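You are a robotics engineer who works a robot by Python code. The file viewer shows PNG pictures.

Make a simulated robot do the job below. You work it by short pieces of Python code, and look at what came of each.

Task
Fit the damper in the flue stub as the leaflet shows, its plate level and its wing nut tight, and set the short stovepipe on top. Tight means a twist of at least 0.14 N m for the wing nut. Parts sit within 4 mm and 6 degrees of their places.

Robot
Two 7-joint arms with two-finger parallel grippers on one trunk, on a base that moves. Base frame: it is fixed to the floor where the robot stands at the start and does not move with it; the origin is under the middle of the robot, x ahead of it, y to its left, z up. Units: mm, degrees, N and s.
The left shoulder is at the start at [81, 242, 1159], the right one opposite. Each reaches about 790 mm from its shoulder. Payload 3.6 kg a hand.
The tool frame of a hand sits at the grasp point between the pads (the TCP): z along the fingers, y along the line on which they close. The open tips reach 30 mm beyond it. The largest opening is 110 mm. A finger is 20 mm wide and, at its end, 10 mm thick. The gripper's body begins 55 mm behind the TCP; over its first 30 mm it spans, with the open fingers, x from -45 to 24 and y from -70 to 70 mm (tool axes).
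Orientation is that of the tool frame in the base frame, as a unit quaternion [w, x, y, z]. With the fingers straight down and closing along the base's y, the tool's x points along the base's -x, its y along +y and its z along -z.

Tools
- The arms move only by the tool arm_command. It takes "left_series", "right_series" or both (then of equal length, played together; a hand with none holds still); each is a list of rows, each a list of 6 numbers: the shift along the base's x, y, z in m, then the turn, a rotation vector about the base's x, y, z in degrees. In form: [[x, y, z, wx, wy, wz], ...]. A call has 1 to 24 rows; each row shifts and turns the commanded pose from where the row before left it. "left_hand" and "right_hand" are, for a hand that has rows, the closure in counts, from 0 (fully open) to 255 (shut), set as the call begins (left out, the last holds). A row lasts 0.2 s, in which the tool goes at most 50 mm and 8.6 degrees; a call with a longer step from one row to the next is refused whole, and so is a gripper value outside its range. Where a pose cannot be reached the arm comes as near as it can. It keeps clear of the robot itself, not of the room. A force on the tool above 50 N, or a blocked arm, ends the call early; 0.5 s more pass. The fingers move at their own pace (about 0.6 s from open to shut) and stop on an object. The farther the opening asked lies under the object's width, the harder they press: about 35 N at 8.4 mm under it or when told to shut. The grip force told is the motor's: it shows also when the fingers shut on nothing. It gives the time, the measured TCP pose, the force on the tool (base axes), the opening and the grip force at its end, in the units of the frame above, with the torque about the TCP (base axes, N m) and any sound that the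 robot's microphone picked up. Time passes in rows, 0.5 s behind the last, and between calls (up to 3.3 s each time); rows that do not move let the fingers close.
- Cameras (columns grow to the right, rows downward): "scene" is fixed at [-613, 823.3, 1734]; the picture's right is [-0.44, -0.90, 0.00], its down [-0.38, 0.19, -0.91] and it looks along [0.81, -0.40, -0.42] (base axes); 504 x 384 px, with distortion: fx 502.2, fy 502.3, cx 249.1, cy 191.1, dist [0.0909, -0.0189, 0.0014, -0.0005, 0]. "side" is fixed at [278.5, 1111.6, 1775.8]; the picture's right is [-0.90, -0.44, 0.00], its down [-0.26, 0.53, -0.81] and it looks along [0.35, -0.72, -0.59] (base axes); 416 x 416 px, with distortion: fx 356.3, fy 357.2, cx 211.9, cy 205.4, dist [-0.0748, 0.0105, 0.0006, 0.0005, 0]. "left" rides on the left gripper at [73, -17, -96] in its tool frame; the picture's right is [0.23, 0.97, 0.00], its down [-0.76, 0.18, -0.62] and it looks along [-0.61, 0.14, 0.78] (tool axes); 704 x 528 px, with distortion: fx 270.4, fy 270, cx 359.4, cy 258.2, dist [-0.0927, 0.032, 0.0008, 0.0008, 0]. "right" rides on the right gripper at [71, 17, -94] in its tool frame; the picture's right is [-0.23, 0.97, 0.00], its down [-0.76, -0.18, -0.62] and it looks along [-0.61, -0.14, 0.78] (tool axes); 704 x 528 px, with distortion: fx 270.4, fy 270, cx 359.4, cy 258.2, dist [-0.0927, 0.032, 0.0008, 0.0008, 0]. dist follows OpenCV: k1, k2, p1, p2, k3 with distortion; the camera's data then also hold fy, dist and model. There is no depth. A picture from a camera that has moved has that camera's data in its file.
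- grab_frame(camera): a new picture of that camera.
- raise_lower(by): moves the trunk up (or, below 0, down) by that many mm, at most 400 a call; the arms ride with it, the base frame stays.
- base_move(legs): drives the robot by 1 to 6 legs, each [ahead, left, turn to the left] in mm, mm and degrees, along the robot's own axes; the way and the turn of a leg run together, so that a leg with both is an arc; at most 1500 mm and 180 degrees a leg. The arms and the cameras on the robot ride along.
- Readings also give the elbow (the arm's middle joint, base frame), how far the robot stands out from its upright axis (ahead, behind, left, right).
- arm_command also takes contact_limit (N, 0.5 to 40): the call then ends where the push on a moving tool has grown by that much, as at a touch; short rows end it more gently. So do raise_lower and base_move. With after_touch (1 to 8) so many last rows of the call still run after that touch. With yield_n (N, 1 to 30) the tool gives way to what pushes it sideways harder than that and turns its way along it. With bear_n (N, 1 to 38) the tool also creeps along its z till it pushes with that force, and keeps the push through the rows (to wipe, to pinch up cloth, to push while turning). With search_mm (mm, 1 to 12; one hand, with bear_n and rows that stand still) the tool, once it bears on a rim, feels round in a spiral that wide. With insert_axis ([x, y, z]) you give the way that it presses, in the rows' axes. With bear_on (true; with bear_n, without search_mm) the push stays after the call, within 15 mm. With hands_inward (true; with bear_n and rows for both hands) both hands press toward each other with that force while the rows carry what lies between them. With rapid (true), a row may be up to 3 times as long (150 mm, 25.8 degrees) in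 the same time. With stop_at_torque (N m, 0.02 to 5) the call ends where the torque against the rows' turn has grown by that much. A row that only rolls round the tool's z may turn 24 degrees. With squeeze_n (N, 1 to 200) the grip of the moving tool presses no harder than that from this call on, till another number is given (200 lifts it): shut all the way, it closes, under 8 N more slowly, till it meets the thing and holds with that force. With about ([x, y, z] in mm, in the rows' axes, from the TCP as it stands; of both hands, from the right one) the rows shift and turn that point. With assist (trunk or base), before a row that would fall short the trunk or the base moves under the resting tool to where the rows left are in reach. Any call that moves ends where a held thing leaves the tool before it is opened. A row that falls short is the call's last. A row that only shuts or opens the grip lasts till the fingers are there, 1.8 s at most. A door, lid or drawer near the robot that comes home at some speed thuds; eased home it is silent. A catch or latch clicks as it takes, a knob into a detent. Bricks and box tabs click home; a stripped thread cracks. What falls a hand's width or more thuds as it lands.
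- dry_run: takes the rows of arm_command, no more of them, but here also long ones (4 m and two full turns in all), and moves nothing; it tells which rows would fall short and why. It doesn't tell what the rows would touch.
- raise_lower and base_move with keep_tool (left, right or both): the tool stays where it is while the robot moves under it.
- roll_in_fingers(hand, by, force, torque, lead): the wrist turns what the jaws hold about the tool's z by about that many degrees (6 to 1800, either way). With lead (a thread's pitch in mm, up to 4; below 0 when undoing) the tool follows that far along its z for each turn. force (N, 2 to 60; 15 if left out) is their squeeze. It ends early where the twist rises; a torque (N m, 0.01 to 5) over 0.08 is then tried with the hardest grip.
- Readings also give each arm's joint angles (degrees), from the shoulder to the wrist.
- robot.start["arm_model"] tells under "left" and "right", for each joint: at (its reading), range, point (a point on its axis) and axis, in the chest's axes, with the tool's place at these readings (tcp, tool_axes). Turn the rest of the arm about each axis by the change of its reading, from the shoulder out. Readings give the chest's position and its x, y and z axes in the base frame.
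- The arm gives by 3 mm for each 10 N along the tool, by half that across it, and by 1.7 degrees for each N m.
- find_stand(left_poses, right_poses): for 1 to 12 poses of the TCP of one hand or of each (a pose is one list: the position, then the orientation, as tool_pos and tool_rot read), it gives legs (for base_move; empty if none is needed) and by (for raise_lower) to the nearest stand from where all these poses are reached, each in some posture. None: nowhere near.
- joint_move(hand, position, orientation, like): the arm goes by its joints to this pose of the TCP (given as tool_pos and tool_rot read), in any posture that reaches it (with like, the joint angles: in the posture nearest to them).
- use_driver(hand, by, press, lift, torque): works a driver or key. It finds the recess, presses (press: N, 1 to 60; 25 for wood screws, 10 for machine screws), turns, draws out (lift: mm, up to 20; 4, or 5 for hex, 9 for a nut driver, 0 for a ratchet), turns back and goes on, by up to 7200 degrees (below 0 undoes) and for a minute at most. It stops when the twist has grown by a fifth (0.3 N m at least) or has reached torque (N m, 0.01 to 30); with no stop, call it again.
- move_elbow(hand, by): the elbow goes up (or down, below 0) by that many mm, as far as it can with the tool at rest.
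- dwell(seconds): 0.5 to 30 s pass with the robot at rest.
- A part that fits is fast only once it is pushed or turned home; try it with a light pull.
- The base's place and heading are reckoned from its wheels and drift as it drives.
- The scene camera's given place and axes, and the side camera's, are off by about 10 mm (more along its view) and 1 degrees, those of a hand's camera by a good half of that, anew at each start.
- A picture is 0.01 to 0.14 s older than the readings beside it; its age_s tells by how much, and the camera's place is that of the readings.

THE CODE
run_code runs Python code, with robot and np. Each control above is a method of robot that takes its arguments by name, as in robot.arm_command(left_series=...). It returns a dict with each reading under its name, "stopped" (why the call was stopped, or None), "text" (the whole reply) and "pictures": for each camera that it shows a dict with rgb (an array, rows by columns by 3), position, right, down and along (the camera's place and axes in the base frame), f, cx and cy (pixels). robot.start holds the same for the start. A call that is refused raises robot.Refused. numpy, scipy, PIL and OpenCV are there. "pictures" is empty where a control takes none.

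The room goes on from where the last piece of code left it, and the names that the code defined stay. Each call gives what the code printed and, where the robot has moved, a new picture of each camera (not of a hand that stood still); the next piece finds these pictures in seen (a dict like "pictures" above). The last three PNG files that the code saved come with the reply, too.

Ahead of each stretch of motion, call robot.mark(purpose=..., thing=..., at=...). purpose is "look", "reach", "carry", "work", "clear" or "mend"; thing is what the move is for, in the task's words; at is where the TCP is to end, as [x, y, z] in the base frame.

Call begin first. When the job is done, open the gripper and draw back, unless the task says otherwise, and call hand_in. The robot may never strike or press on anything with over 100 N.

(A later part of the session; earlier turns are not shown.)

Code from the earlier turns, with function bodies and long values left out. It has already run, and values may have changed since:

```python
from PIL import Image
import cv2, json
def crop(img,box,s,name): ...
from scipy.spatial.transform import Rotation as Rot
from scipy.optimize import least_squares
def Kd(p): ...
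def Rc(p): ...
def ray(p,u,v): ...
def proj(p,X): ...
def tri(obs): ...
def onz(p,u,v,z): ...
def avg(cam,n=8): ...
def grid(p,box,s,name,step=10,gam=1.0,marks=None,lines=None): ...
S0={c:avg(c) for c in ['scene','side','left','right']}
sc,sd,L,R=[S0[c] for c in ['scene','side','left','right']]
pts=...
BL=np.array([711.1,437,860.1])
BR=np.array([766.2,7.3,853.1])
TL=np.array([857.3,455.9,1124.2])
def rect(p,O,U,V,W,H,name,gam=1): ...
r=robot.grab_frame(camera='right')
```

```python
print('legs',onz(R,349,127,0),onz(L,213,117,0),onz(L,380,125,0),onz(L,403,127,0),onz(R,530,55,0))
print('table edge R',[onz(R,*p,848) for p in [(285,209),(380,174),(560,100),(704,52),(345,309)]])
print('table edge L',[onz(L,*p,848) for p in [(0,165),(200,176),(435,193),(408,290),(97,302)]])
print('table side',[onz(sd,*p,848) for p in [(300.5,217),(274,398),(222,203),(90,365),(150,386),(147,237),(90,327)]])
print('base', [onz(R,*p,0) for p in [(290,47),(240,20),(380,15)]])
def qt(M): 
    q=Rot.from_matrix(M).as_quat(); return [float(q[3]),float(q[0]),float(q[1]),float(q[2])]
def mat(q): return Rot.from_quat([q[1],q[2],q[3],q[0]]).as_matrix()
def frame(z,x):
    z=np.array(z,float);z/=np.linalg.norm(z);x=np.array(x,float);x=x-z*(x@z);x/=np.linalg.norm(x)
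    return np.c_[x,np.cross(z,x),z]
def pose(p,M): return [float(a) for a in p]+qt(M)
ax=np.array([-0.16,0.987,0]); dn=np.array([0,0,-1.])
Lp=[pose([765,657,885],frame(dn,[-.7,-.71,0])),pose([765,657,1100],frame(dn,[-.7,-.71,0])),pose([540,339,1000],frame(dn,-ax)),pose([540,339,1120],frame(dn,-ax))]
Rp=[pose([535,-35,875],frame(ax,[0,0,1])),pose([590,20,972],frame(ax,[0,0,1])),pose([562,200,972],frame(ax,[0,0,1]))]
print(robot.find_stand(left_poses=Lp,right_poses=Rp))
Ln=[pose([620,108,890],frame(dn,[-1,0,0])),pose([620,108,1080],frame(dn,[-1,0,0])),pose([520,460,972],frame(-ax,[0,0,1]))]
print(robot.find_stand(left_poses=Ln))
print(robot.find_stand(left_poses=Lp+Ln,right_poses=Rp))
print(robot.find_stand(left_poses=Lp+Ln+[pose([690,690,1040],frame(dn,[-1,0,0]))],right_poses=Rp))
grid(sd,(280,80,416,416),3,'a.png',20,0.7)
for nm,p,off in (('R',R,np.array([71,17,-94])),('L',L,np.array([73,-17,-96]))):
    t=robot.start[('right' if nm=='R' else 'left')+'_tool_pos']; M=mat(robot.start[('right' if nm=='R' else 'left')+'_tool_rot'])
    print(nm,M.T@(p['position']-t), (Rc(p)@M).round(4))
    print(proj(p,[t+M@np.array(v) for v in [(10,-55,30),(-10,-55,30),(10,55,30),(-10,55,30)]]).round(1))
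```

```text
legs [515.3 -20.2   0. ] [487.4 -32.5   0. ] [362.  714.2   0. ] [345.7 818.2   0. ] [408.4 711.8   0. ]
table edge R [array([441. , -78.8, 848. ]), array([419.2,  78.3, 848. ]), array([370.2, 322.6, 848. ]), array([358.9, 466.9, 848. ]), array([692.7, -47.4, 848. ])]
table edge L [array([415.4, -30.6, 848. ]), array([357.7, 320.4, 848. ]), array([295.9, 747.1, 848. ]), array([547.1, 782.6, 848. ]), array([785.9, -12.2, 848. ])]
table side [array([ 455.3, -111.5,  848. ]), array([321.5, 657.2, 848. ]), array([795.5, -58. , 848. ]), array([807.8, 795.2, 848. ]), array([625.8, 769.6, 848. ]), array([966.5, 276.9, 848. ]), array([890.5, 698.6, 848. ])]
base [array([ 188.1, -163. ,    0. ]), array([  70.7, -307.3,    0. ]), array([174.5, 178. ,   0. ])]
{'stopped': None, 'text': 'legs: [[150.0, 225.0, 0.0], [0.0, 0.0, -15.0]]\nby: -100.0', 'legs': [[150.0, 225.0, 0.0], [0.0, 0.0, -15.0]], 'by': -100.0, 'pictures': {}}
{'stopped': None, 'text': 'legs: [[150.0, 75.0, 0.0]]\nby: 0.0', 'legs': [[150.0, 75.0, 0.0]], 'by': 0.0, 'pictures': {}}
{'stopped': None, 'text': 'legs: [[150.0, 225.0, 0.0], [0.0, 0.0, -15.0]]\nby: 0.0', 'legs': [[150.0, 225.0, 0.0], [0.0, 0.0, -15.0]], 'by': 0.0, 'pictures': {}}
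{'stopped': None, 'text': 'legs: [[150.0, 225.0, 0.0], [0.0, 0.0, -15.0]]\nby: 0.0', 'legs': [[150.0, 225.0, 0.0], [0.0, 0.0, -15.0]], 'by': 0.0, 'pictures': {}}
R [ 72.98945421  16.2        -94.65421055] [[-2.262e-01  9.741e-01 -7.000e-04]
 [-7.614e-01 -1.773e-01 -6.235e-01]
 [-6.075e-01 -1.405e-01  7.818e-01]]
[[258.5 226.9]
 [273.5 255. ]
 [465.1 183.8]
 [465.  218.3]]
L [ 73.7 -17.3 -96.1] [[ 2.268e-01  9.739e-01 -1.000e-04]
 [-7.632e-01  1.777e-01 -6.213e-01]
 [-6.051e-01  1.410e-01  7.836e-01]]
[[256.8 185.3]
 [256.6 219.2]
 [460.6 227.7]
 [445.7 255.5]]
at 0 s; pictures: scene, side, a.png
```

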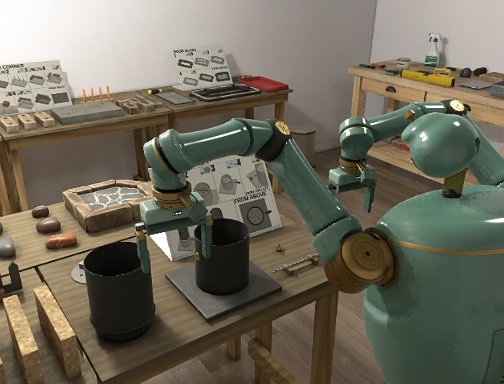

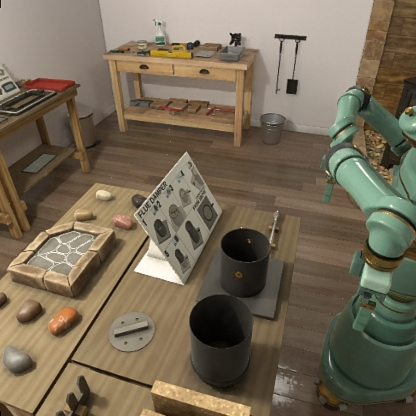

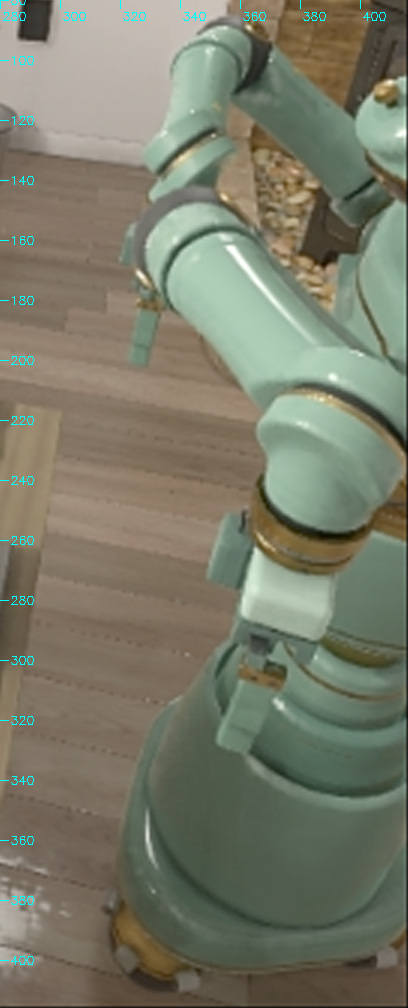

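```python
def ony(p,u,v,y):
    o,r=ray(p,u,v);return (o+r*(y-o[1])/r[1]).round(1)
print('front',[ony(sd,*p,0) for p in [(372,175),(364,297),(352,296),(333,335),(320,375)]])
print('scene torso',[ony(sc,*p,100) for p in [(363,310),(366,345),(378,383)]])
print('wheel',onz(sd,330,400,40),onz(sd,317,385,40))
AM=robot.start['arm_model']
def fk(h,q):
    m=AM[h];T=np.eye(4);pts=[]
    for i in range(7):
        a=np.array(m['axis'][i]);a=a/np.linalg.norm(a);p=np.array(m['point'][i])
        pts.append(T[:3,:3]@p+T[:3,3])
        Ri=Rot.from_rotvec(a*np.radians(q[i]-m['at'][i])).as_matrix()
        Ti=np.eye(4);Ti[:3,:3]=Ri;Ti[:3,3]=p-Ri@p;T=T@Ti
    return T[:3,:3]@np.array(m['tcp'])+T[:3,3], T[:3,:3]@np.array(m['tool_axes']).T, np.array(pts)
CA=np.array(robot.start['chest axes']).T; CP=np.array(robot.start['chest position'])
print(CP+CA@fk('left',AM['left']['at'])[0], (CA@fk('left',AM['left']['at'])[1]).round(2), CP+CA@fk('left',AM['left']['at'])[2][3])
def Rz(d): return Rot.from_euler('z',d,degrees=True).as_matrix()
def ik(h,p,M,q0,st):
    A=Rz(st[2])@CA; c=np.array([st[0],st[1],0])+Rz(st[2])@CP
    pl=A.T@(np.array(p)-c); Ml=A.T@M; rg=np.array(AM[h]['range'])
    def f(q):
        a,B,_=fk(h,q); return np.r_[a-pl,300*Rot.from_matrix(Ml.T@B).as_rotvec(),0.02*(q-q0)]
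    s=least_squares(f,np.clip(q0,rg[:,0]+.1,rg[:,1]-.1),bounds=(rg[:,0],rg[:,1]))
    return s.x,np.linalg.norm(s.fun[:6]),c+fk(h,s.x)[2]@A.T
def simpath(h,wps,st,q0=None):
    q=np.array(AM[h]['at'] if q0 is None else q0,float)
    A=Rz(st[2])@CA; c=np.array([st[0],st[1],0])+Rz(st[2])@CP
    a,B,_=fk(h,q);p=c+A@a;M=A@B
    for nm,p1,M1 in wps:
        rv=Rot.from_matrix(M1@M.T).as_rotvec();e=0
        for t in np.linspace(0,1,7)[1:]:
            q,er,J=ik(h,p+(np.array(p1)-p)*t,Rot.from_rotvec(rv*t).as_matrix()@M,q,st);e=max(e,er)
        p=np.array(p1,float);M=M1
        print(h,nm,q.round(0),'err',round(e,1),'elbow',J[3].round(0))
up=np.array([0,0,1.])
for st in [(150,225,-15),(140,270,-15),(130,260,-25)]:
    print(st)
    simpath('left',[('over plate',[740,640,1120],frame(dn,[.7,.71,0])),('plate',[765,657,885],frame(dn,[.7,.71,0])),('up',[700,560,1120],frame(dn,[.5,.8,0])),('stub',[540,339,1000],frame(dn,ax)),('nut',[620,108,890],frame(dn,[-.5,.8,0])),('up',[560,400,1150],frame(dn-ax*.5,ax)),('screw',[520,450,972],frame(-ax,up))],st)
    simpath('right',[('pre',[545,-100,960],frame(ax+dn*.5,up)),('rod',[535,-35,875],frame(ax,up)),('ins0',[590,20,972],frame(ax,up)),('ins1',[562,200,972],frame(ax,up))],st)
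```

```text
front [array([ 236.1,    0. , 1176.1]), array([124.6,   0. , 623.9]), array([169.3,   0. , 607.4]), array([187.5,   0. , 317.4]), array([179.2,   0. , -44.7])]
scene torso [array([193.5, 100. , 914.6]), array([168.7, 100. , 821.9]), array([111.3, 100. , 747. ])]
wheel [110.7 157.5  40. ] [185.5 109.9  40. ]
[ 192.40558  579.51516 1214.27204] [[-1. -0.  0.]
 [-0.  1.  0.]
 [ 0.  0. -1.]] [ 308.37445  318.44738 1357.67437]
(150, 225, -15)
left over plate [138.   5. 112.  73.  17.  97. -36.] err 0.0 elbow [ 546.  427. 1337.]
left plate [112.  14. 125.  68.  42.  72. -31.] err 0.0 elbow [ 600.  457. 1202.]
left up [141. -11. 113.  93.  22.  93. -24.] err 0.0 elbow [ 515.  341. 1352.]
left stub [158. -23. 147. 137.  47.  59.  24.] err 90.6 elbow [ 432.  289. 1393.]
left nut [ 90. -23. 147.   2.  -2. 111. 123.] err 182.3 elbow [ 538.  260. 1084.]
left up [170. -23. 131. 128.  25.  98.  13.] err 270.0 elbow [ 378.  309. 1429.]
left screw [ 170.   78.  146.  116.    8.   72. -172.] err 62.1 elbow [ 407.  726. 1193.]
right pre [  89.   55.  -94.   84.  -59.   95. -128.] err 0.0 elbow [ 295. -311. 1115.]
right rod [  67.   42.  -90.   69.  -44.  101. -150.] err 0.0 elbow [ 320. -266. 1022.]
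right ins0 [  77.   38.  -87.   75.  -38.   90. -132.] err 0.0 elbow [ 357. -255. 1055.]
right ins1 [  73.   24.  -87.   89.  -32.   56. -116.] err 0.0 elbow [ 397. -194. 1025.]
(140, 270, -15)
left over plate [136.  -1. 113.  76.  19.  98. -34.] err 0.0 elbow [ 535.  437. 1333.]
left plate [111.   7. 123.  71.  46.  73. -29.] err 0.0 elbow [ 590.  462. 1198.]
left up [139. -17. 113.  94.  24.  96. -21.] err 0.0 elbow [ 499.  355. 1341.]
left stub [155. -23. 147. 130.  45.  65.  26.] err 125.3 elbow [ 434.  330. 1383.]
left nut [ 91. -23. 147.   2.   3. 107. 124.] err 175.5 elbow [ 528.  305. 1087.]
left up [170. -23. 139. 124.  29.  95.  21.] err 252.9 elbow [ 370.  351. 1427.]
left screw [ 170.   80.  147.  122.   14.   62. -172.] err 75.8 elbow [ 395.  773. 1184.]
right pre [  91.   54.  -97.   73.  -61.  105. -139.] err 0.0 elbow [ 293. -263. 1121.]
right rod [  70.   41.  -94.   58.  -48.  114. -159.] err 0.0 elbow [ 320. -217. 1029.]
right ins0 [  79.   38.  -90.   67.  -40.  102. -139.] err 0.0 elbow [ 350. -212. 1065.]
right ins1 [  75.   28.  -89.   87.  -30.   63. -121.] err 0.0 elbow [ 378. -170. 1038.]
(130, 260, -25)
left over plate [142.  11. 108.  79.  16.  93. -35.] err 0.0 elbow [ 550.  426. 1352.]
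left plate [116.  23. 125.  74.  42.  67. -31.] err 0.0 elbow [ 612.  458. 1219.]
left up [143.  -6. 109.  98.  21.  89. -22.] err 0.0 elbow [ 516.  344. 1365.]
left stub [159. -23. 147. 139.  48.  54.  35.] err 61.6 elbow [ 415.  276. 1397.]
left nut [ 91. -22. 129.   2.  11. 112. 132.] err 141.1 elbow [ 526.  234. 1091.]
left up [170. -23. 122. 132.  25.  97.  14.] err 282.0 elbow [ 367.  306. 1431.]
left screw [ 170.   78.  142.  113.   12.   74. -172.] err 98.0 elbow [ 469.  709. 1193.]
right pre [  91.   32.  -96.   56.  -65.  113. -143.] err 0.0 elbow [ 292. -237. 1111.]
right rod [  73.   18.  -94.   35.  -59.  130. -166.] err 0.0 elbow [ 318. -168. 1015.]
right ins0 [  80.   15.  -88.   44.  -50.  115. -144.] err 0.0 elbow [ 343. -163. 1055.]
right ins1 [  74.    9.  -85.   70.  -41.   75. -120.] err 0.0 elbow [ 347. -133. 1024.]
at 0 s; pictures: none, as the robot has not moved
```

```python
rng=np.random.default_rng(0)
def ikbest(h,p,M,st,n=14,show=True,nm=''):
    A=Rz(st[2])@CA; c=np.array([st[0],st[1],0])+Rz(st[2])@CP
    pl=A.T@(np.array(p)-c); Ml=A.T@M; rg=np.array(AM[h]['range']);mid=rg.mean(1);hw=(rg[:,1]-rg[:,0])/2
    def f(q):
        a,B,_=fk(h,q); return np.r_[a-pl,300*Rot.from_matrix(Ml.T@B).as_rotvec(),0.5*((q-mid)/hw)**4]
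    out=[]
    for i in range(n):
        q0=mid+hw*rng.uniform(-.7,.7,7)
        s=least_squares(f,q0,bounds=(rg[:,0],rg[:,1]),max_nfev=40)
        e=np.linalg.norm(s.fun[:6])
        if e<2 and not any(np.abs(s.x-o[0]).max()<25 for o in out): out.append((s.x,np.min(np.minimum(s.x-rg[:,0],rg[:,1]-s.x)),c+fk(h,s.x)[2][3]@A.T))
    out.sort(key=lambda o:-o[1])
    for o in out[:3]: print(nm,o[0].round(0),'marg',round(o[1]),'elb',o[2].round(0))
    if not out: print(nm,'none')
import time;t0=time.time()
for st in [(140,230,-12)]:
    print(st)
    for nm,p,M in [('plate',[765,657,885],frame(dn,[.7,.71,0])),('stub',[540,339,1000],frame(dn,ax)),('stubB',[540,339,1000],frame(dn,-ax)),('nut',[620,108,890],frame(dn,[-.5,.8,0])),('screw',[520,450,972],frame(-ax,up)),('screwB',[520,450,972],frame(-ax,[1,0,0])),('screwC',[520,450,972],frame(-ax,[-1,0,0]))]:
        ikbest('left',p,M,st,8,nm=nm)
print(time.time()-t0)
```

```text
(140, 230, -12)
plate [  80.   63.  -75.   62. -128.  101.   24.] marg 36 elb [ 478.  678. 1109.]
plate [ 68.  12.  53.  62.  89. 136. -48.] marg 28 elb [ 546.  478. 1014.]
plate [ 85.   5.  83.  62.  71. 110. -44.] marg 28 elb [ 573.  441. 1083.]
stub [  93.   51.  -75.  133.  137. -125.   57.] marg 11 elb [ 529.  623. 1137.]
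stub [-36. 139.  47. 133. -92.  73. 165.] marg 7 elb [ 496.  596. 1316.]
stubB [  98.   51.  -81.  133.  135. -119. -127.] marg 11 elb [ 528.  626. 1155.]
stubB [ 107.   52.  -91.  133. -119.  110.  -24.] marg 11 elb [ 525.  628. 1184.]
nut [  88.    7.  -88.   80.  113. -107.   62.] marg 30 elb [ 570.  393. 1094.]
nut [  84.    6.  -82.   80. -145.  114.  169.] marg 3 elb [ 565.  392. 1073.]
screw [ -40.   58.   28.  122.  -42.   65. -120.] marg 22 elb [ 226.  736. 1038.]
screw [   7.  103.  -50.  122. -132.  -68.   42.] marg 22 elb [ 353.  748. 1202.]
screw [-30. 119. -29. 122.  23.  85. 160.] marg 12 elb [ 433.  700. 1249.]
screwB [ 38.  99. -76. 122.   4.  64. -76.] marg 22 elb [ 329.  756. 1181.]
screwB [  8. 102. -51. 122.  11.  68. -85.] marg 22 elb [ 353.  748. 1202.]
screwB [  -7.  106.  -39.  122. -125.  -72.  128.] marg 22 elb [ 373.  739. 1217.]
screwC [ 52.  99. -89. 122.   2.  63. 107.] marg 22 elb [ 320.  758. 1173.]
screwC [  6. 103. -49. 122.  11.  68.  95.] marg 22 elb [ 355.  748. 1203.]
screwC [  33.  100.  -72.  122. -139.  -65.  -42.] marg 22 elb [ 332.  756. 1184.]
5.404844522476196
at 0 s; pictures: none, as the robot has not moved
```

```python
VIEWS=[]
state={}
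def upd(r,show=True):
    for k,v in r.items():
        if k not in('pictures','text'): state[k]=v
    if show: print(r['text'])
    return r
upd(robot.start,False)
def snap(cams,n=6,tag=''):
    out={}
    for c in cams:
        p=avg(c,n); p['cam']=c; p['tag']=tag
        if c in('left','right'):
            p['tp']=np.array(state[c+'_tool_pos'],float); p['tR']=mat(state[c+'_tool_rot']); p['w']=state[c+'_grip_width']
        p['id']=len(VIEWS); VIEWS.append(p); out[c]=p
        print('view',p['id'],c,tag)
    return out
V0=snap(['scene','side','left','right'],8,'start')
robot.mark(purpose='reach',thing='damper plate',at=[765,657,885])
r=upd(robot.base_move(legs=[[112,211,-10]]))
V1=snap(['scene','side','left','right'],8,'stand')
```

```text
view 0 scene start
view 1 side start
view 2 left start
view 3 right start
time_s: 2.3
left_tool_pos: [420.7, 740.2, 1214.5]
left_tool_rot: [-0.001, 0.085, 0.996, 0.0]
left_ft_force: [0.0, 0.0, 0.0]
left_moment: [0.03, 0.03, 0.04]
left_grip_width: 110.0
left_gripper_force: 0.1
left_joint angles: [139.0, 9.3, 67.7, 99.3, 9.9, 117.5, 22.1]
left_elbow: [491.0, 462.0, 1360.6]
right_tool_pos: [480.2, 208.1, 1132.7]
right_tool_rot: [-0.001, 0.085, 0.996, -0.001]
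right_ft_force: [-0.1, -0.1, -0.3]
right_moment: [0.02, 0.01, -0.01]
right_grip_width: 110.1
right_gripper_force: 0.1
right_joint angles: [134.0, 2.0, -91.7, 98.6, -88.0, 102.3, -117.3]
right_elbow: [430.6, -79.6, 1333.9]
trunk travel left (down, up): [-275.0, 488.0]
robot x, y, heading: [133.2, 200.3, -9.8]
stands out: [418.0, 314.0, 651.0, 299.0]
chest position: [192.8, 190.3, 1161.9]
chest axes: [[0.9708, -0.1677, -0.1715], [0.1702, 0.9854, -0.0007], [0.1691, -0.0285, 0.9852]]
view 4 scene stand
view 5 side stand
view 6 left stand
view 7 right stand
at 2 s; pictures: scene, right, left, side
```

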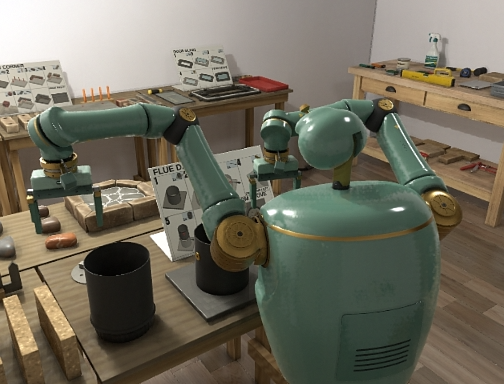

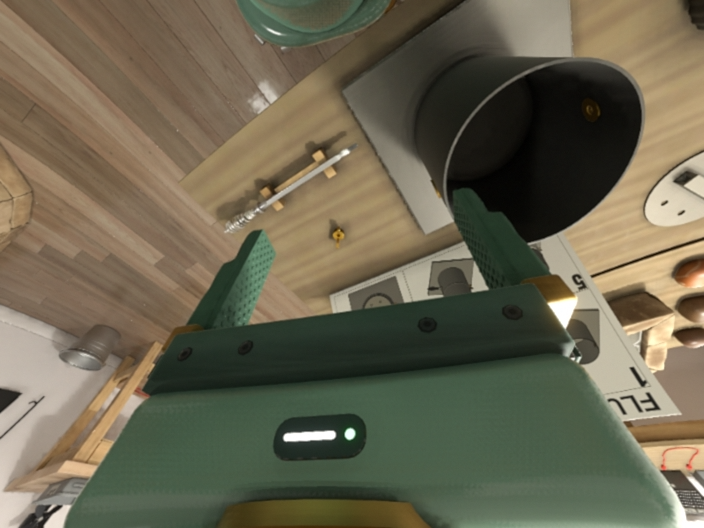

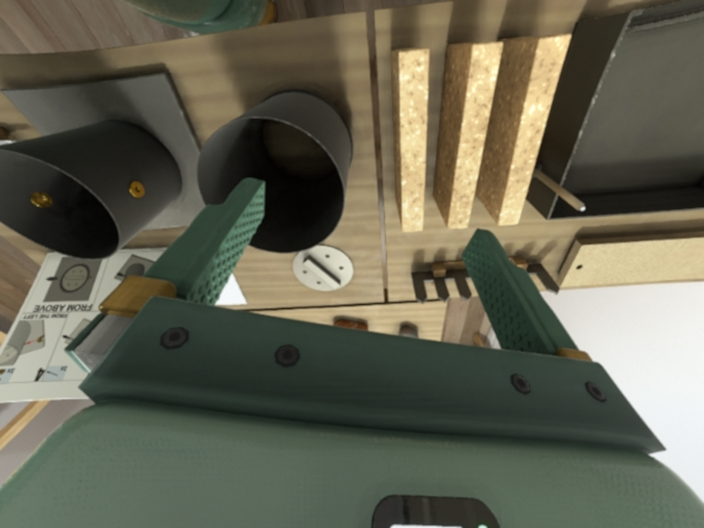

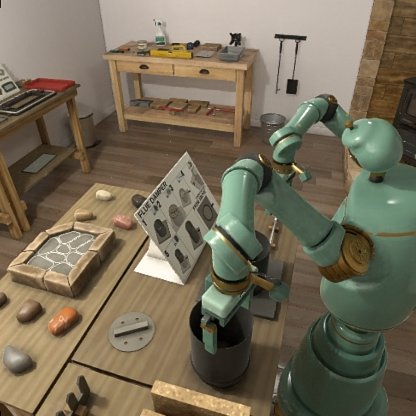

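```python
grid(VIEWS[7],(200,70,460,260),5,'a.png',10,0.8)
grid(VIEWS[7],(430,0,704,260),4.5,'b.png',10,0.6)
grid(VIEWS[6],(0,50,380,320),3.6,'c.png',20,0.6)
```

```text
at 2 s; pictures: a.png, b.png, c.png
```

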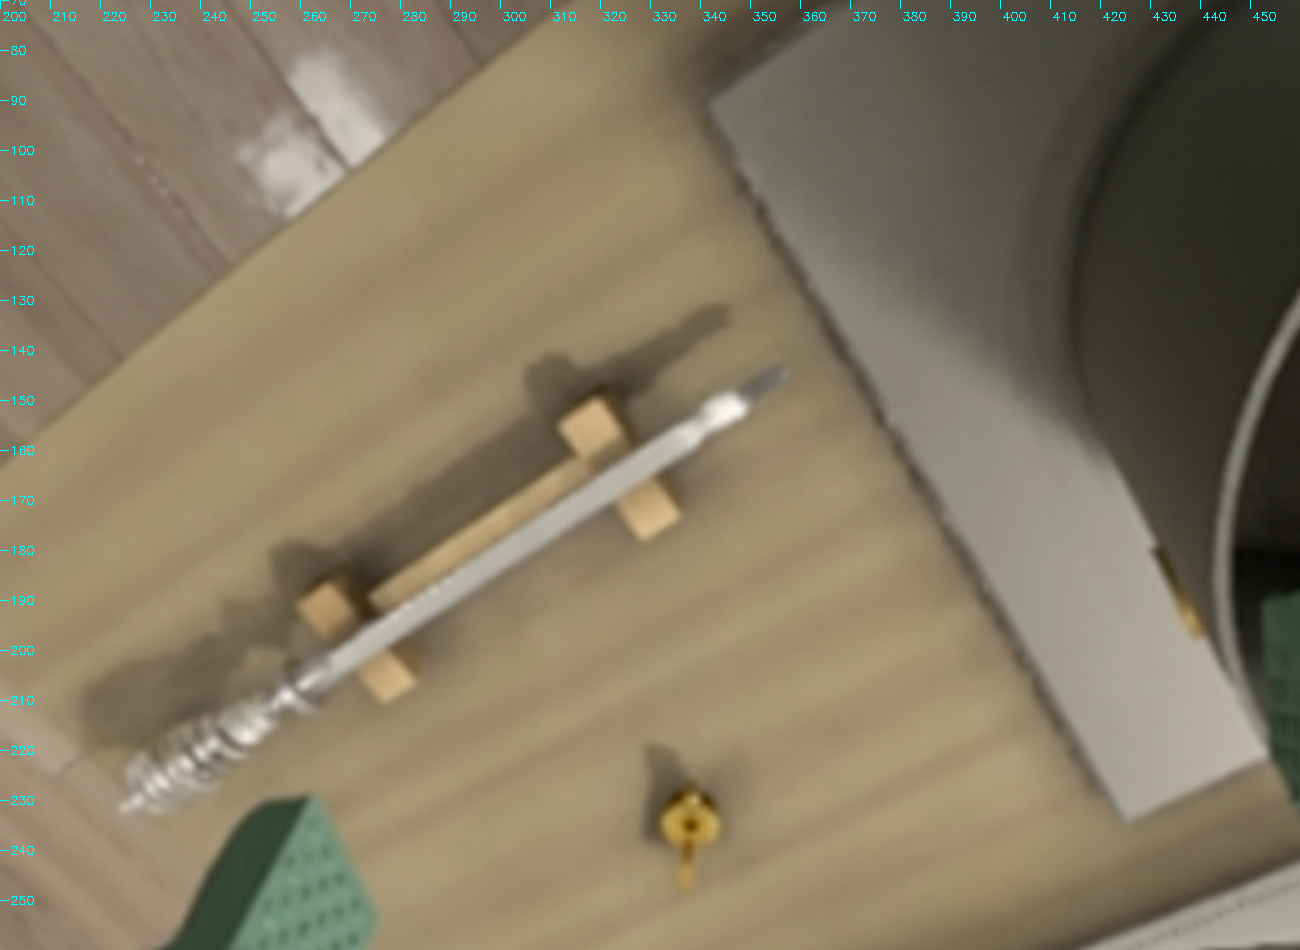

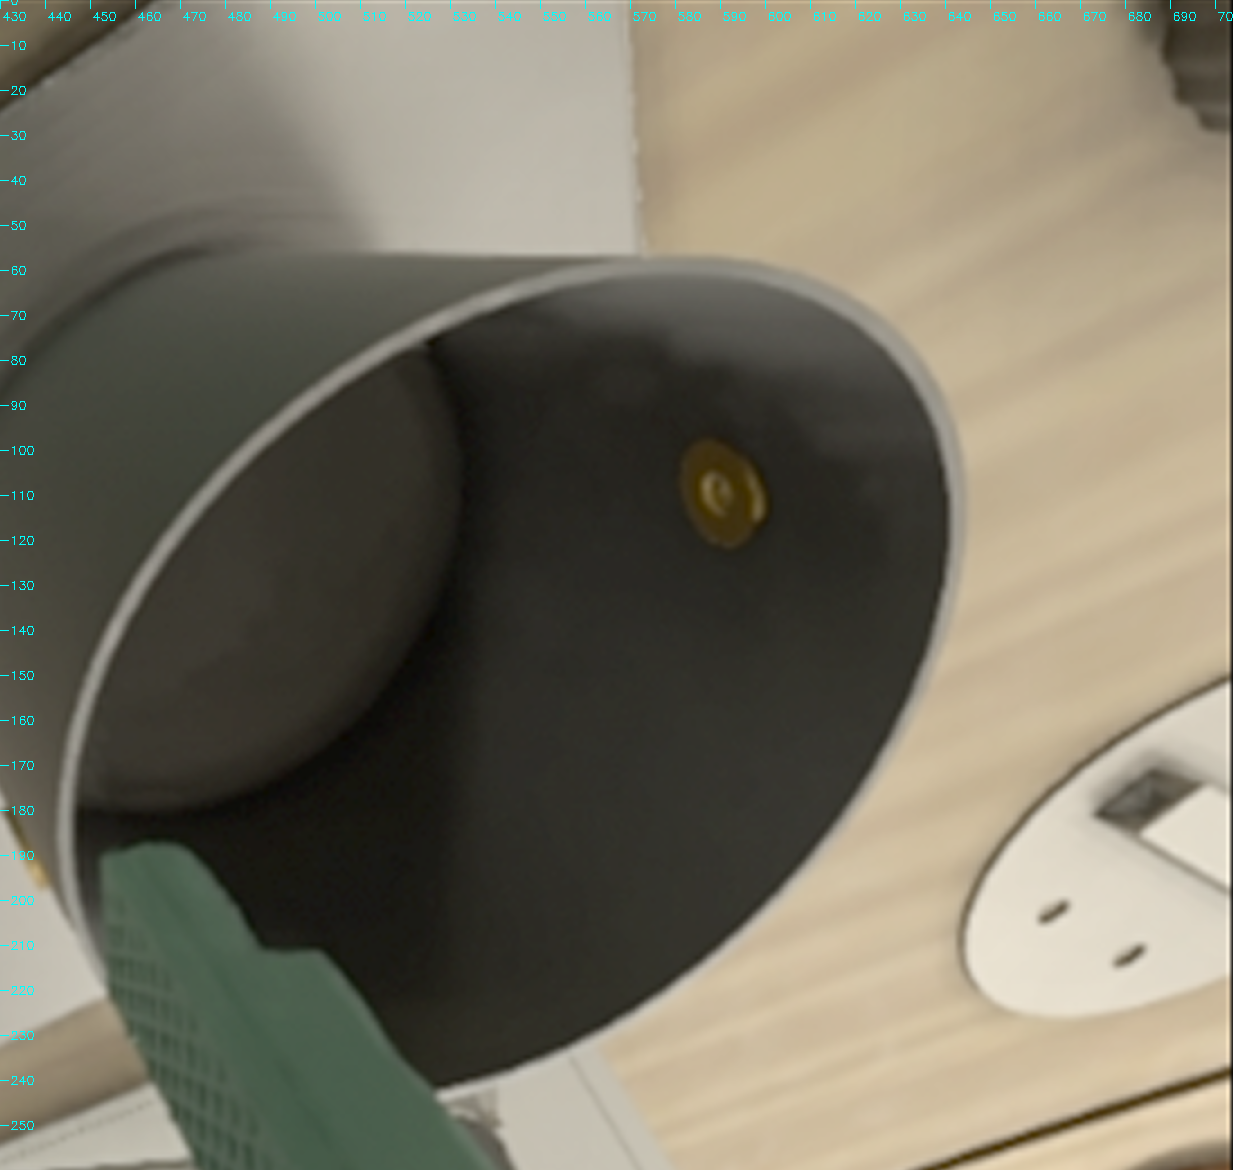

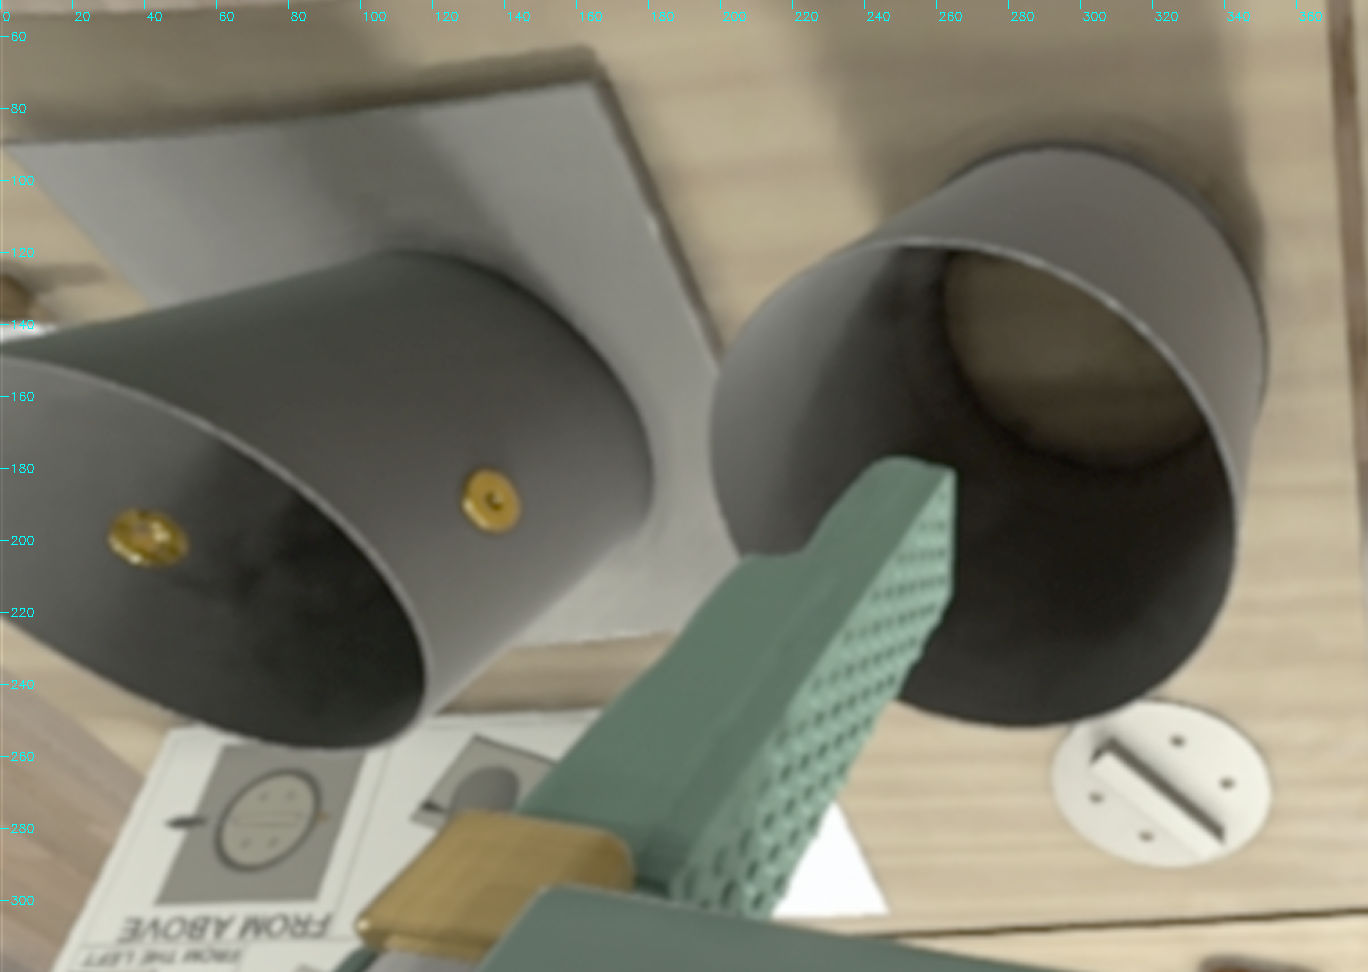

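```python
for i in (2,6,3,7):
    p=VIEWS[i]; print(i,p['cam'],p['position'],p['tp'],(p['tR'].T@(p['position']-p['tp'])).round(2),(Rc(p)@p['tR']).round(4).tolist())
for k in range(3):
    r=robot.grab_frame(camera='right'); print(r['pictures']['right']['position'],r['pictures']['right']['along'])
grid(VIEWS[7],(640,140,704,240),10,'a.png',10,0.8)
grid(VIEWS[6],(285,235,365,300),12,'b.png',10,1.0)
grid(VIEWS[5],(100,305,165,358),14,'c.png',10,1.0)
```

```text
2 left [ 120.6  562.5 1310.9] [ 194.3  579.8 1214.8] [ 73.7 -17.3 -96.1] [[0.2268, 0.9739, -0.0001], [-0.7632, 0.1777, -0.6213], [-0.6051, 0.141, 0.7836]]
6 left [ 346.7  733.8 1309.9] [ 420.7  740.2 1214.5] [ 72.04 -18.86 -95.25] [[0.2279, 0.9737, 0.0024], [-0.7603, 0.1795, -0.6243], [-0.6083, 0.1405, 0.7812]]
3 right [ 270.    82.1 1229.3] [ 342.8   65.9 1134.5] [ 72.99  16.2  -94.65] [[-0.2262, 0.9741, -0.0007], [-0.7614, -0.1773, -0.6235], [-0.6075, -0.1405, 0.7818]]
7 right [ 411.9  235.  1227.7] [ 480.2  208.1 1132.7] [ 72.04  14.73 -94.9 ] [[-0.2284, 0.9736, -0.0023], [-0.7611, -0.18, -0.6231], [-0.607, -0.1405, 0.7821]]
[ 411.9  235.  1227.7] [ 0.5728 -0.2428 -0.783 ]
[ 411.9  235.  1227.7] [ 0.5728 -0.2428 -0.783 ]
[ 411.9  235.  1227.7] [ 0.5728 -0.2428 -0.783 ]
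at 2 s; pictures: a.png, b.png, c.png
```

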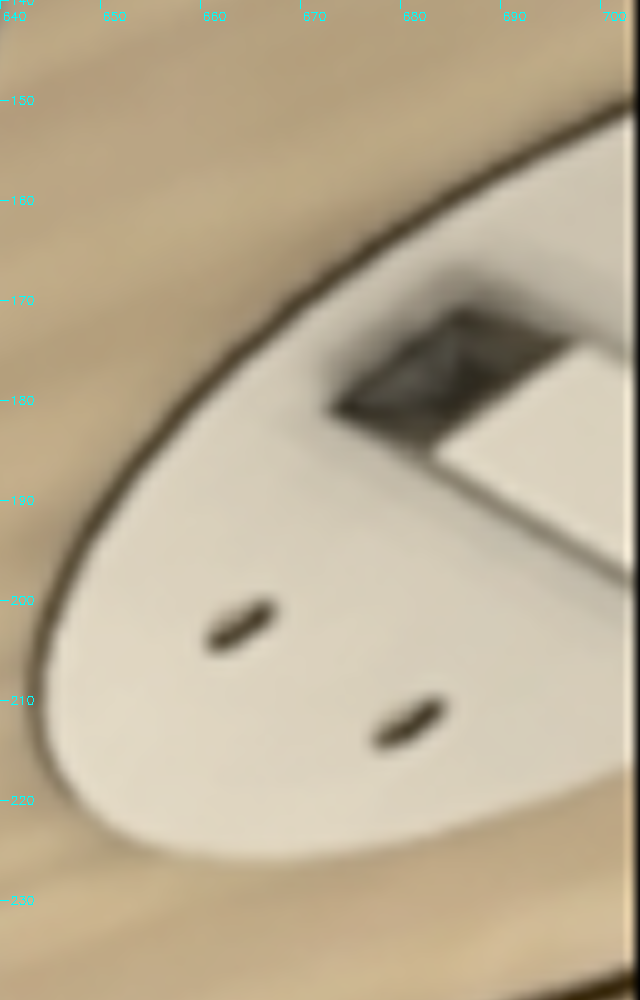

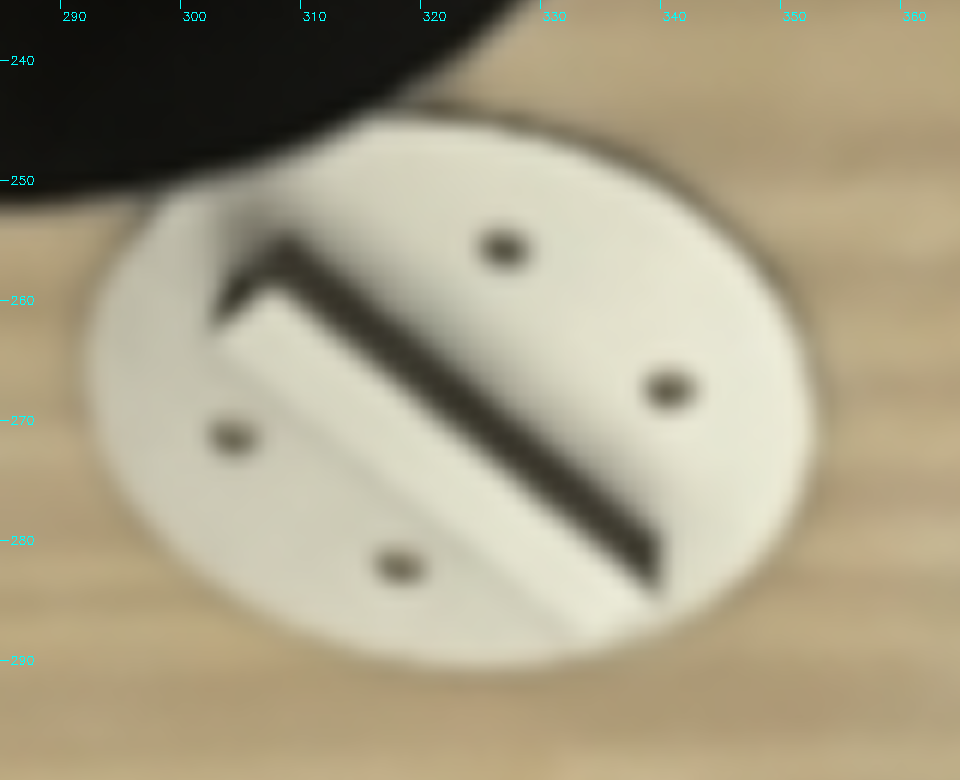

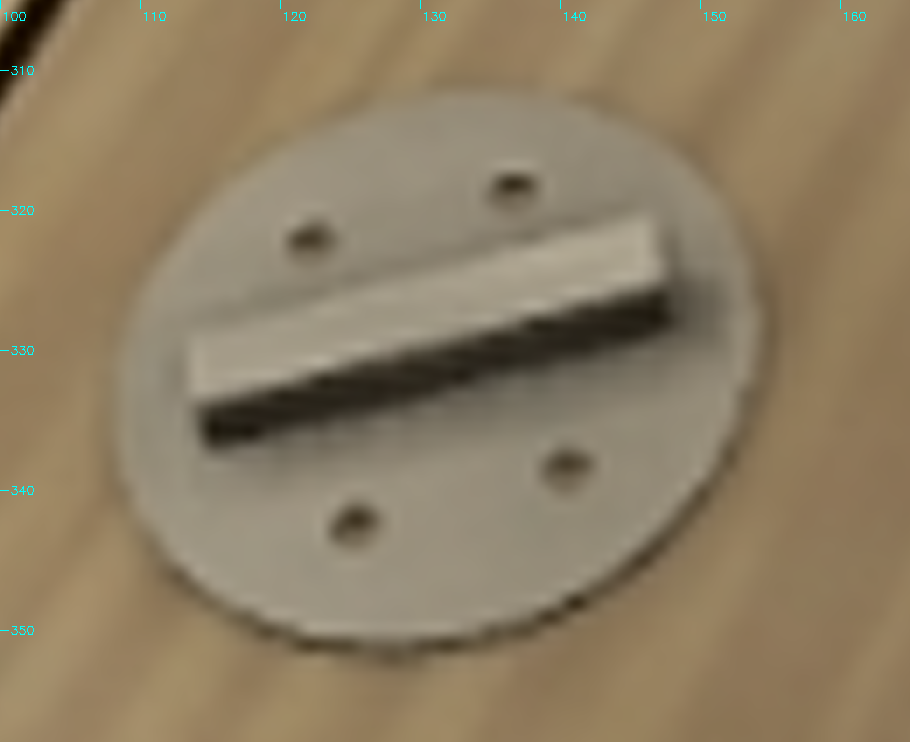

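```python
def sheet(items,name,h=12,s=9,cols=6,gam=0.7):
    tiles=[]
    for vid,nm,u,v in items:
        img=(255*(VIEWS[vid]['rgb']/255.)**gam).astype(np.uint8)
        M=np.array([[s,0,-(u-h)*s],[0,s,-(v-h)*s]],float)
        o=np.ascontiguousarray(cv2.warpAffine(img,M,(2*h*s,2*h*s),flags=cv2.INTER_CUBIC))
        c=h*s
        for a,b in (((c-3*s,c),(c-s//2,c)),((c+s//2,c),(c+3*s,c)),((c,c-3*s),(c,c-s//2)),((c,c+s//2),(c,c+3*s))): cv2.line(o,a,b,(255,0,0),1)
        cv2.putText(o,f'{vid} {nm} {u:.1f},{v:.1f}',(2,12),0,0.42,(0,255,255),1)
        cv2.rectangle(o,(0,0),(2*c-1,2*c-1),(255,255,255),1)
        tiles.append(o)
    while len(tiles)%cols: tiles.append(np.zeros_like(tiles[0]))
    Image.fromarray(np.vstack([np.hstack(tiles[i:i+cols]) for i in range(0,len(tiles),cols)])).save(name)
OBS={}
def ob(v,**k):
    for n,p in k.items(): OBS[(v,n)]=tuple(map(float,p))
ob(0,bNR=(281.3,287.3),bNL=(206.8,319),bFL=(165,274.5),bLo=(196.8,255.5),lfBL=(172.5,261),lfBR=(281.5,226.5),h4=(81,274.5))
ob(1,bNR=(283.5,261.5),bNL=(273.3,317.5),bFL=(196,300.5),bLo=(238.3,274.3),bRi=(248.5,241),lfBL=(183.5,284.5),lfBR=(222,211),lfTL=(133.5,214.5),lfTR=(186,151),h1=(136.6,318.4),h2=(122.1,322.1),h3=(125.3,342.4),h4=(140.4,338.4),tNR=(300.5,217),stand=(133.3,270.3))
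ob(2,bNR=(146,197),bNL=(273.5,203),bFL=(285.5,295),bLo=(241.3,291),tip=(147,227),hend=(15,219))
ob(3,bNR=(470,169),bNL=(667.5,102),bLi=(669.5,238.5),hend=(316.5,261.5),tNR=(284.5,210),r1=(428.8,215.3),r2=(433.7,229.8),r3=(369.8,234.5),r4=(376.2,247.7))
ob(6,bNR=(1.5,90.5),bNL=(164.3,72.7),bLo=(137.2,188.9),bRi=(41.3,199.2),lfBR=(46.7,252.8),h1=(304.4,271.5),h2=(318.3,282.2),h3=(340.7,267.4),h4=(326.9,255.7),stand=(247,303.3))
ob(7,bNR=(341.6,90.6),bFR=(425.6,234.6),bLi=(589.8,109.5),tip=(357.5,144.7),hend=(223.5,231.8),nut=(338,234.8),r1=(318,155.6),r2=(329.8,172),r3=(265.3,191.8),r4=(277.3,205.3),h1=(664,202.7),h2=(680.8,212.3),tNR=(179.5,181.5),lfTL=(681,414),lfBR=(330,295.5))
it=[(v,n,*p) for (v,n),p in OBS.items()]
sheet(it[:30],'a.png');sheet(it[30:],'b.png')
```

```text
at 2 s; pictures: a.png, b.png
```

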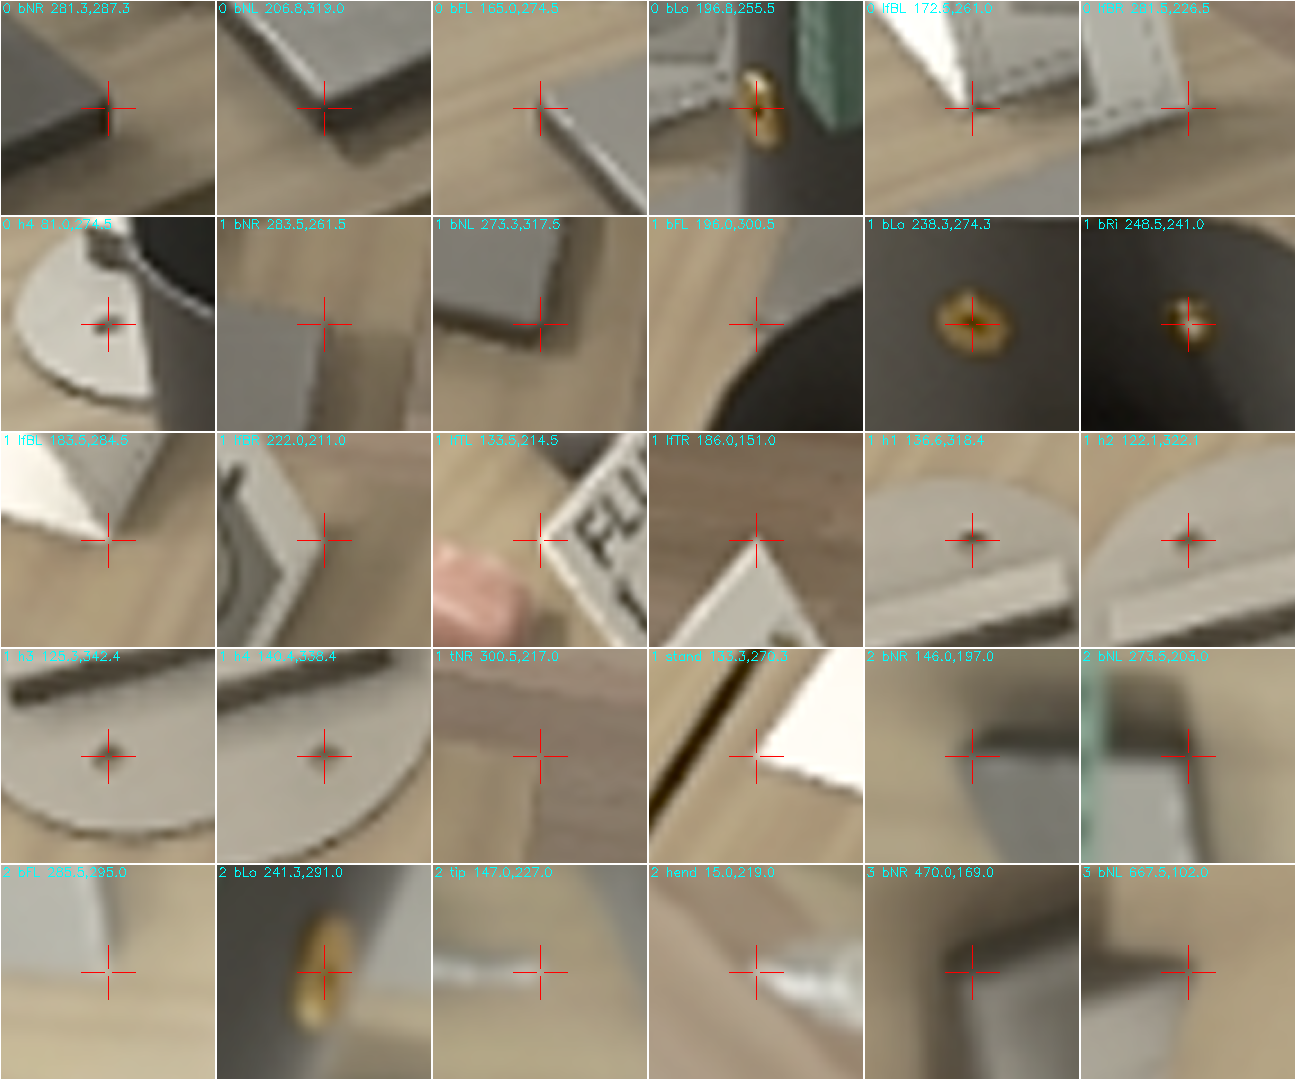

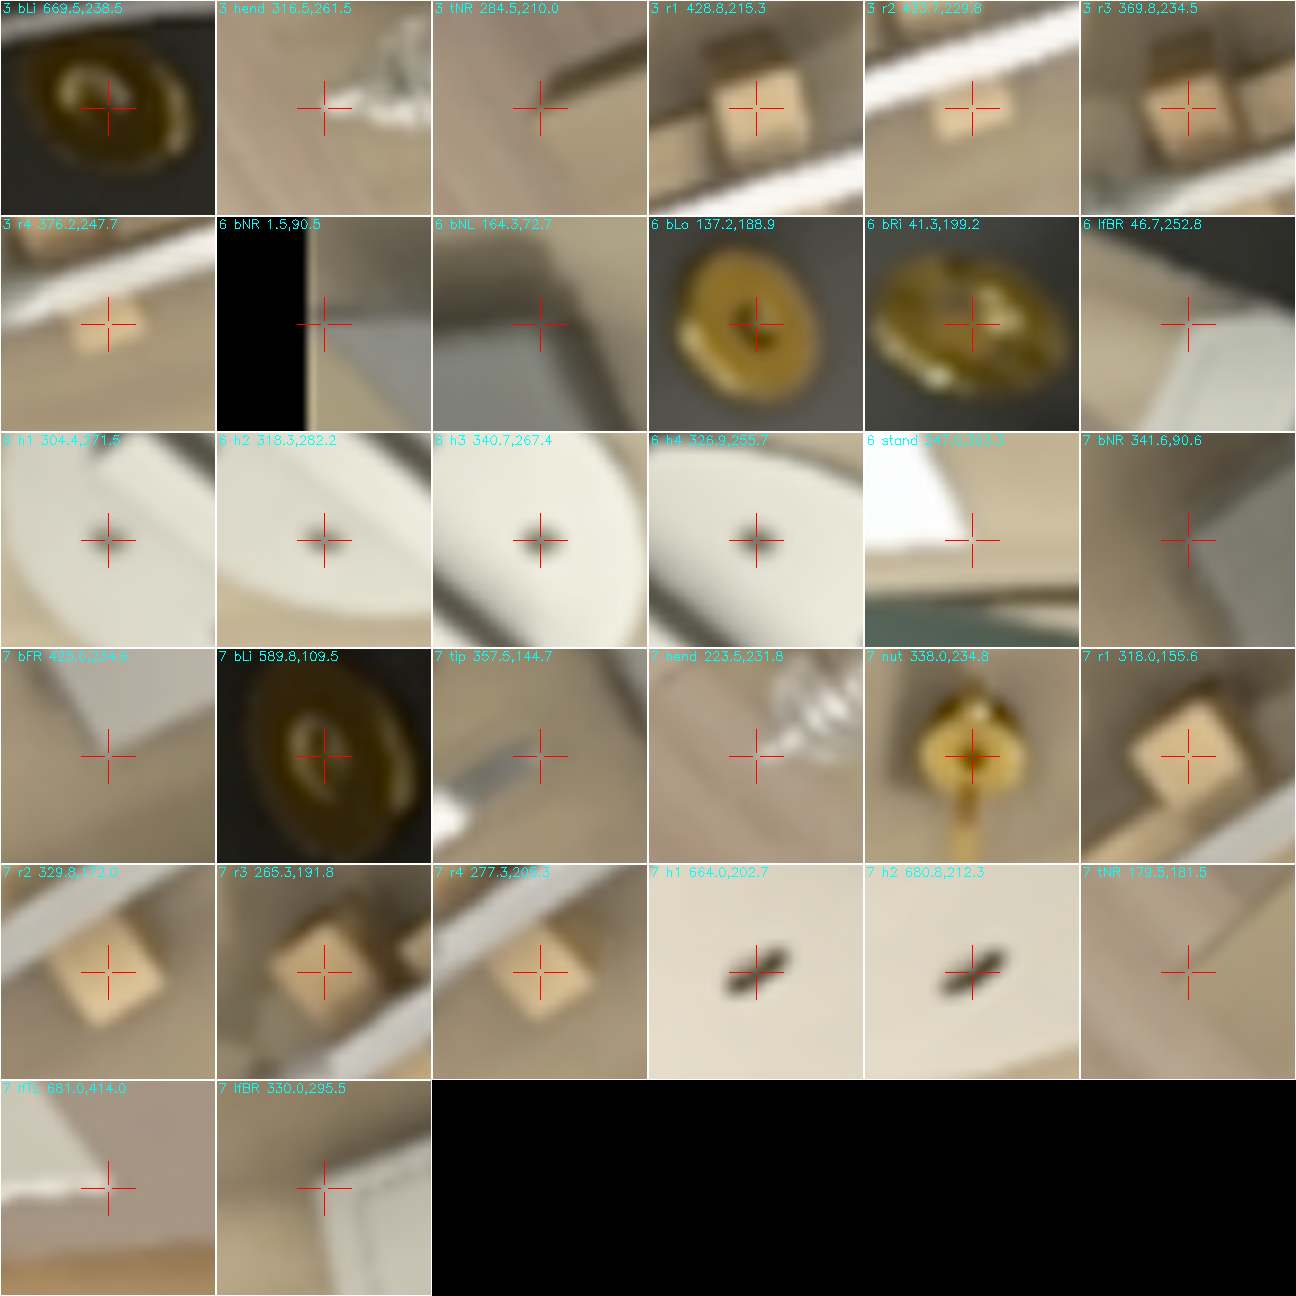

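```python
for k in [(3,'r2'),(3,'r4')]: OBS.pop(k)
ob(0,bNL=(206.8,318.6)); ob(1,bNL=(273.2,317.0)); ob(3,bLi=(669.0,238.3)); ob(7,bLi=(589.3,109.6),bFR=(425.4,234.2),tNR=(178.8,181.9)); ob(6,bNR=(1.0,90.0),bNL=(164.3,72.2))
ob(3,h_a=(0,0));OBS.pop((3,'h_a'))
TOOLOBS={'right':{'s1':(185.2,353.6),'s2':(245.2,347.2),'s3':(427.2,324.6),'s4':(512,311.8),'fa':(262,229.3),'fb':(275.3,252.7),'fc':(453,190)},
 'left':{'s1':(174.2,337.2),'s2':(286.8,355.3),'s3':(520.3,383.2),'s4':(595.2,389.6),'fa':(264,181.5),'fb':(264,215),'fc':(477,229),'fd':(461.7,253)}}
it=[(7 if h=='right' else 6,n,*p) for h in TOOLOBS for n,p in TOOLOBS[h].items()]
sheet(it,'a.png',h=16,s=7,cols=5)
```

```text
at 2 s; pictures: a.png
```

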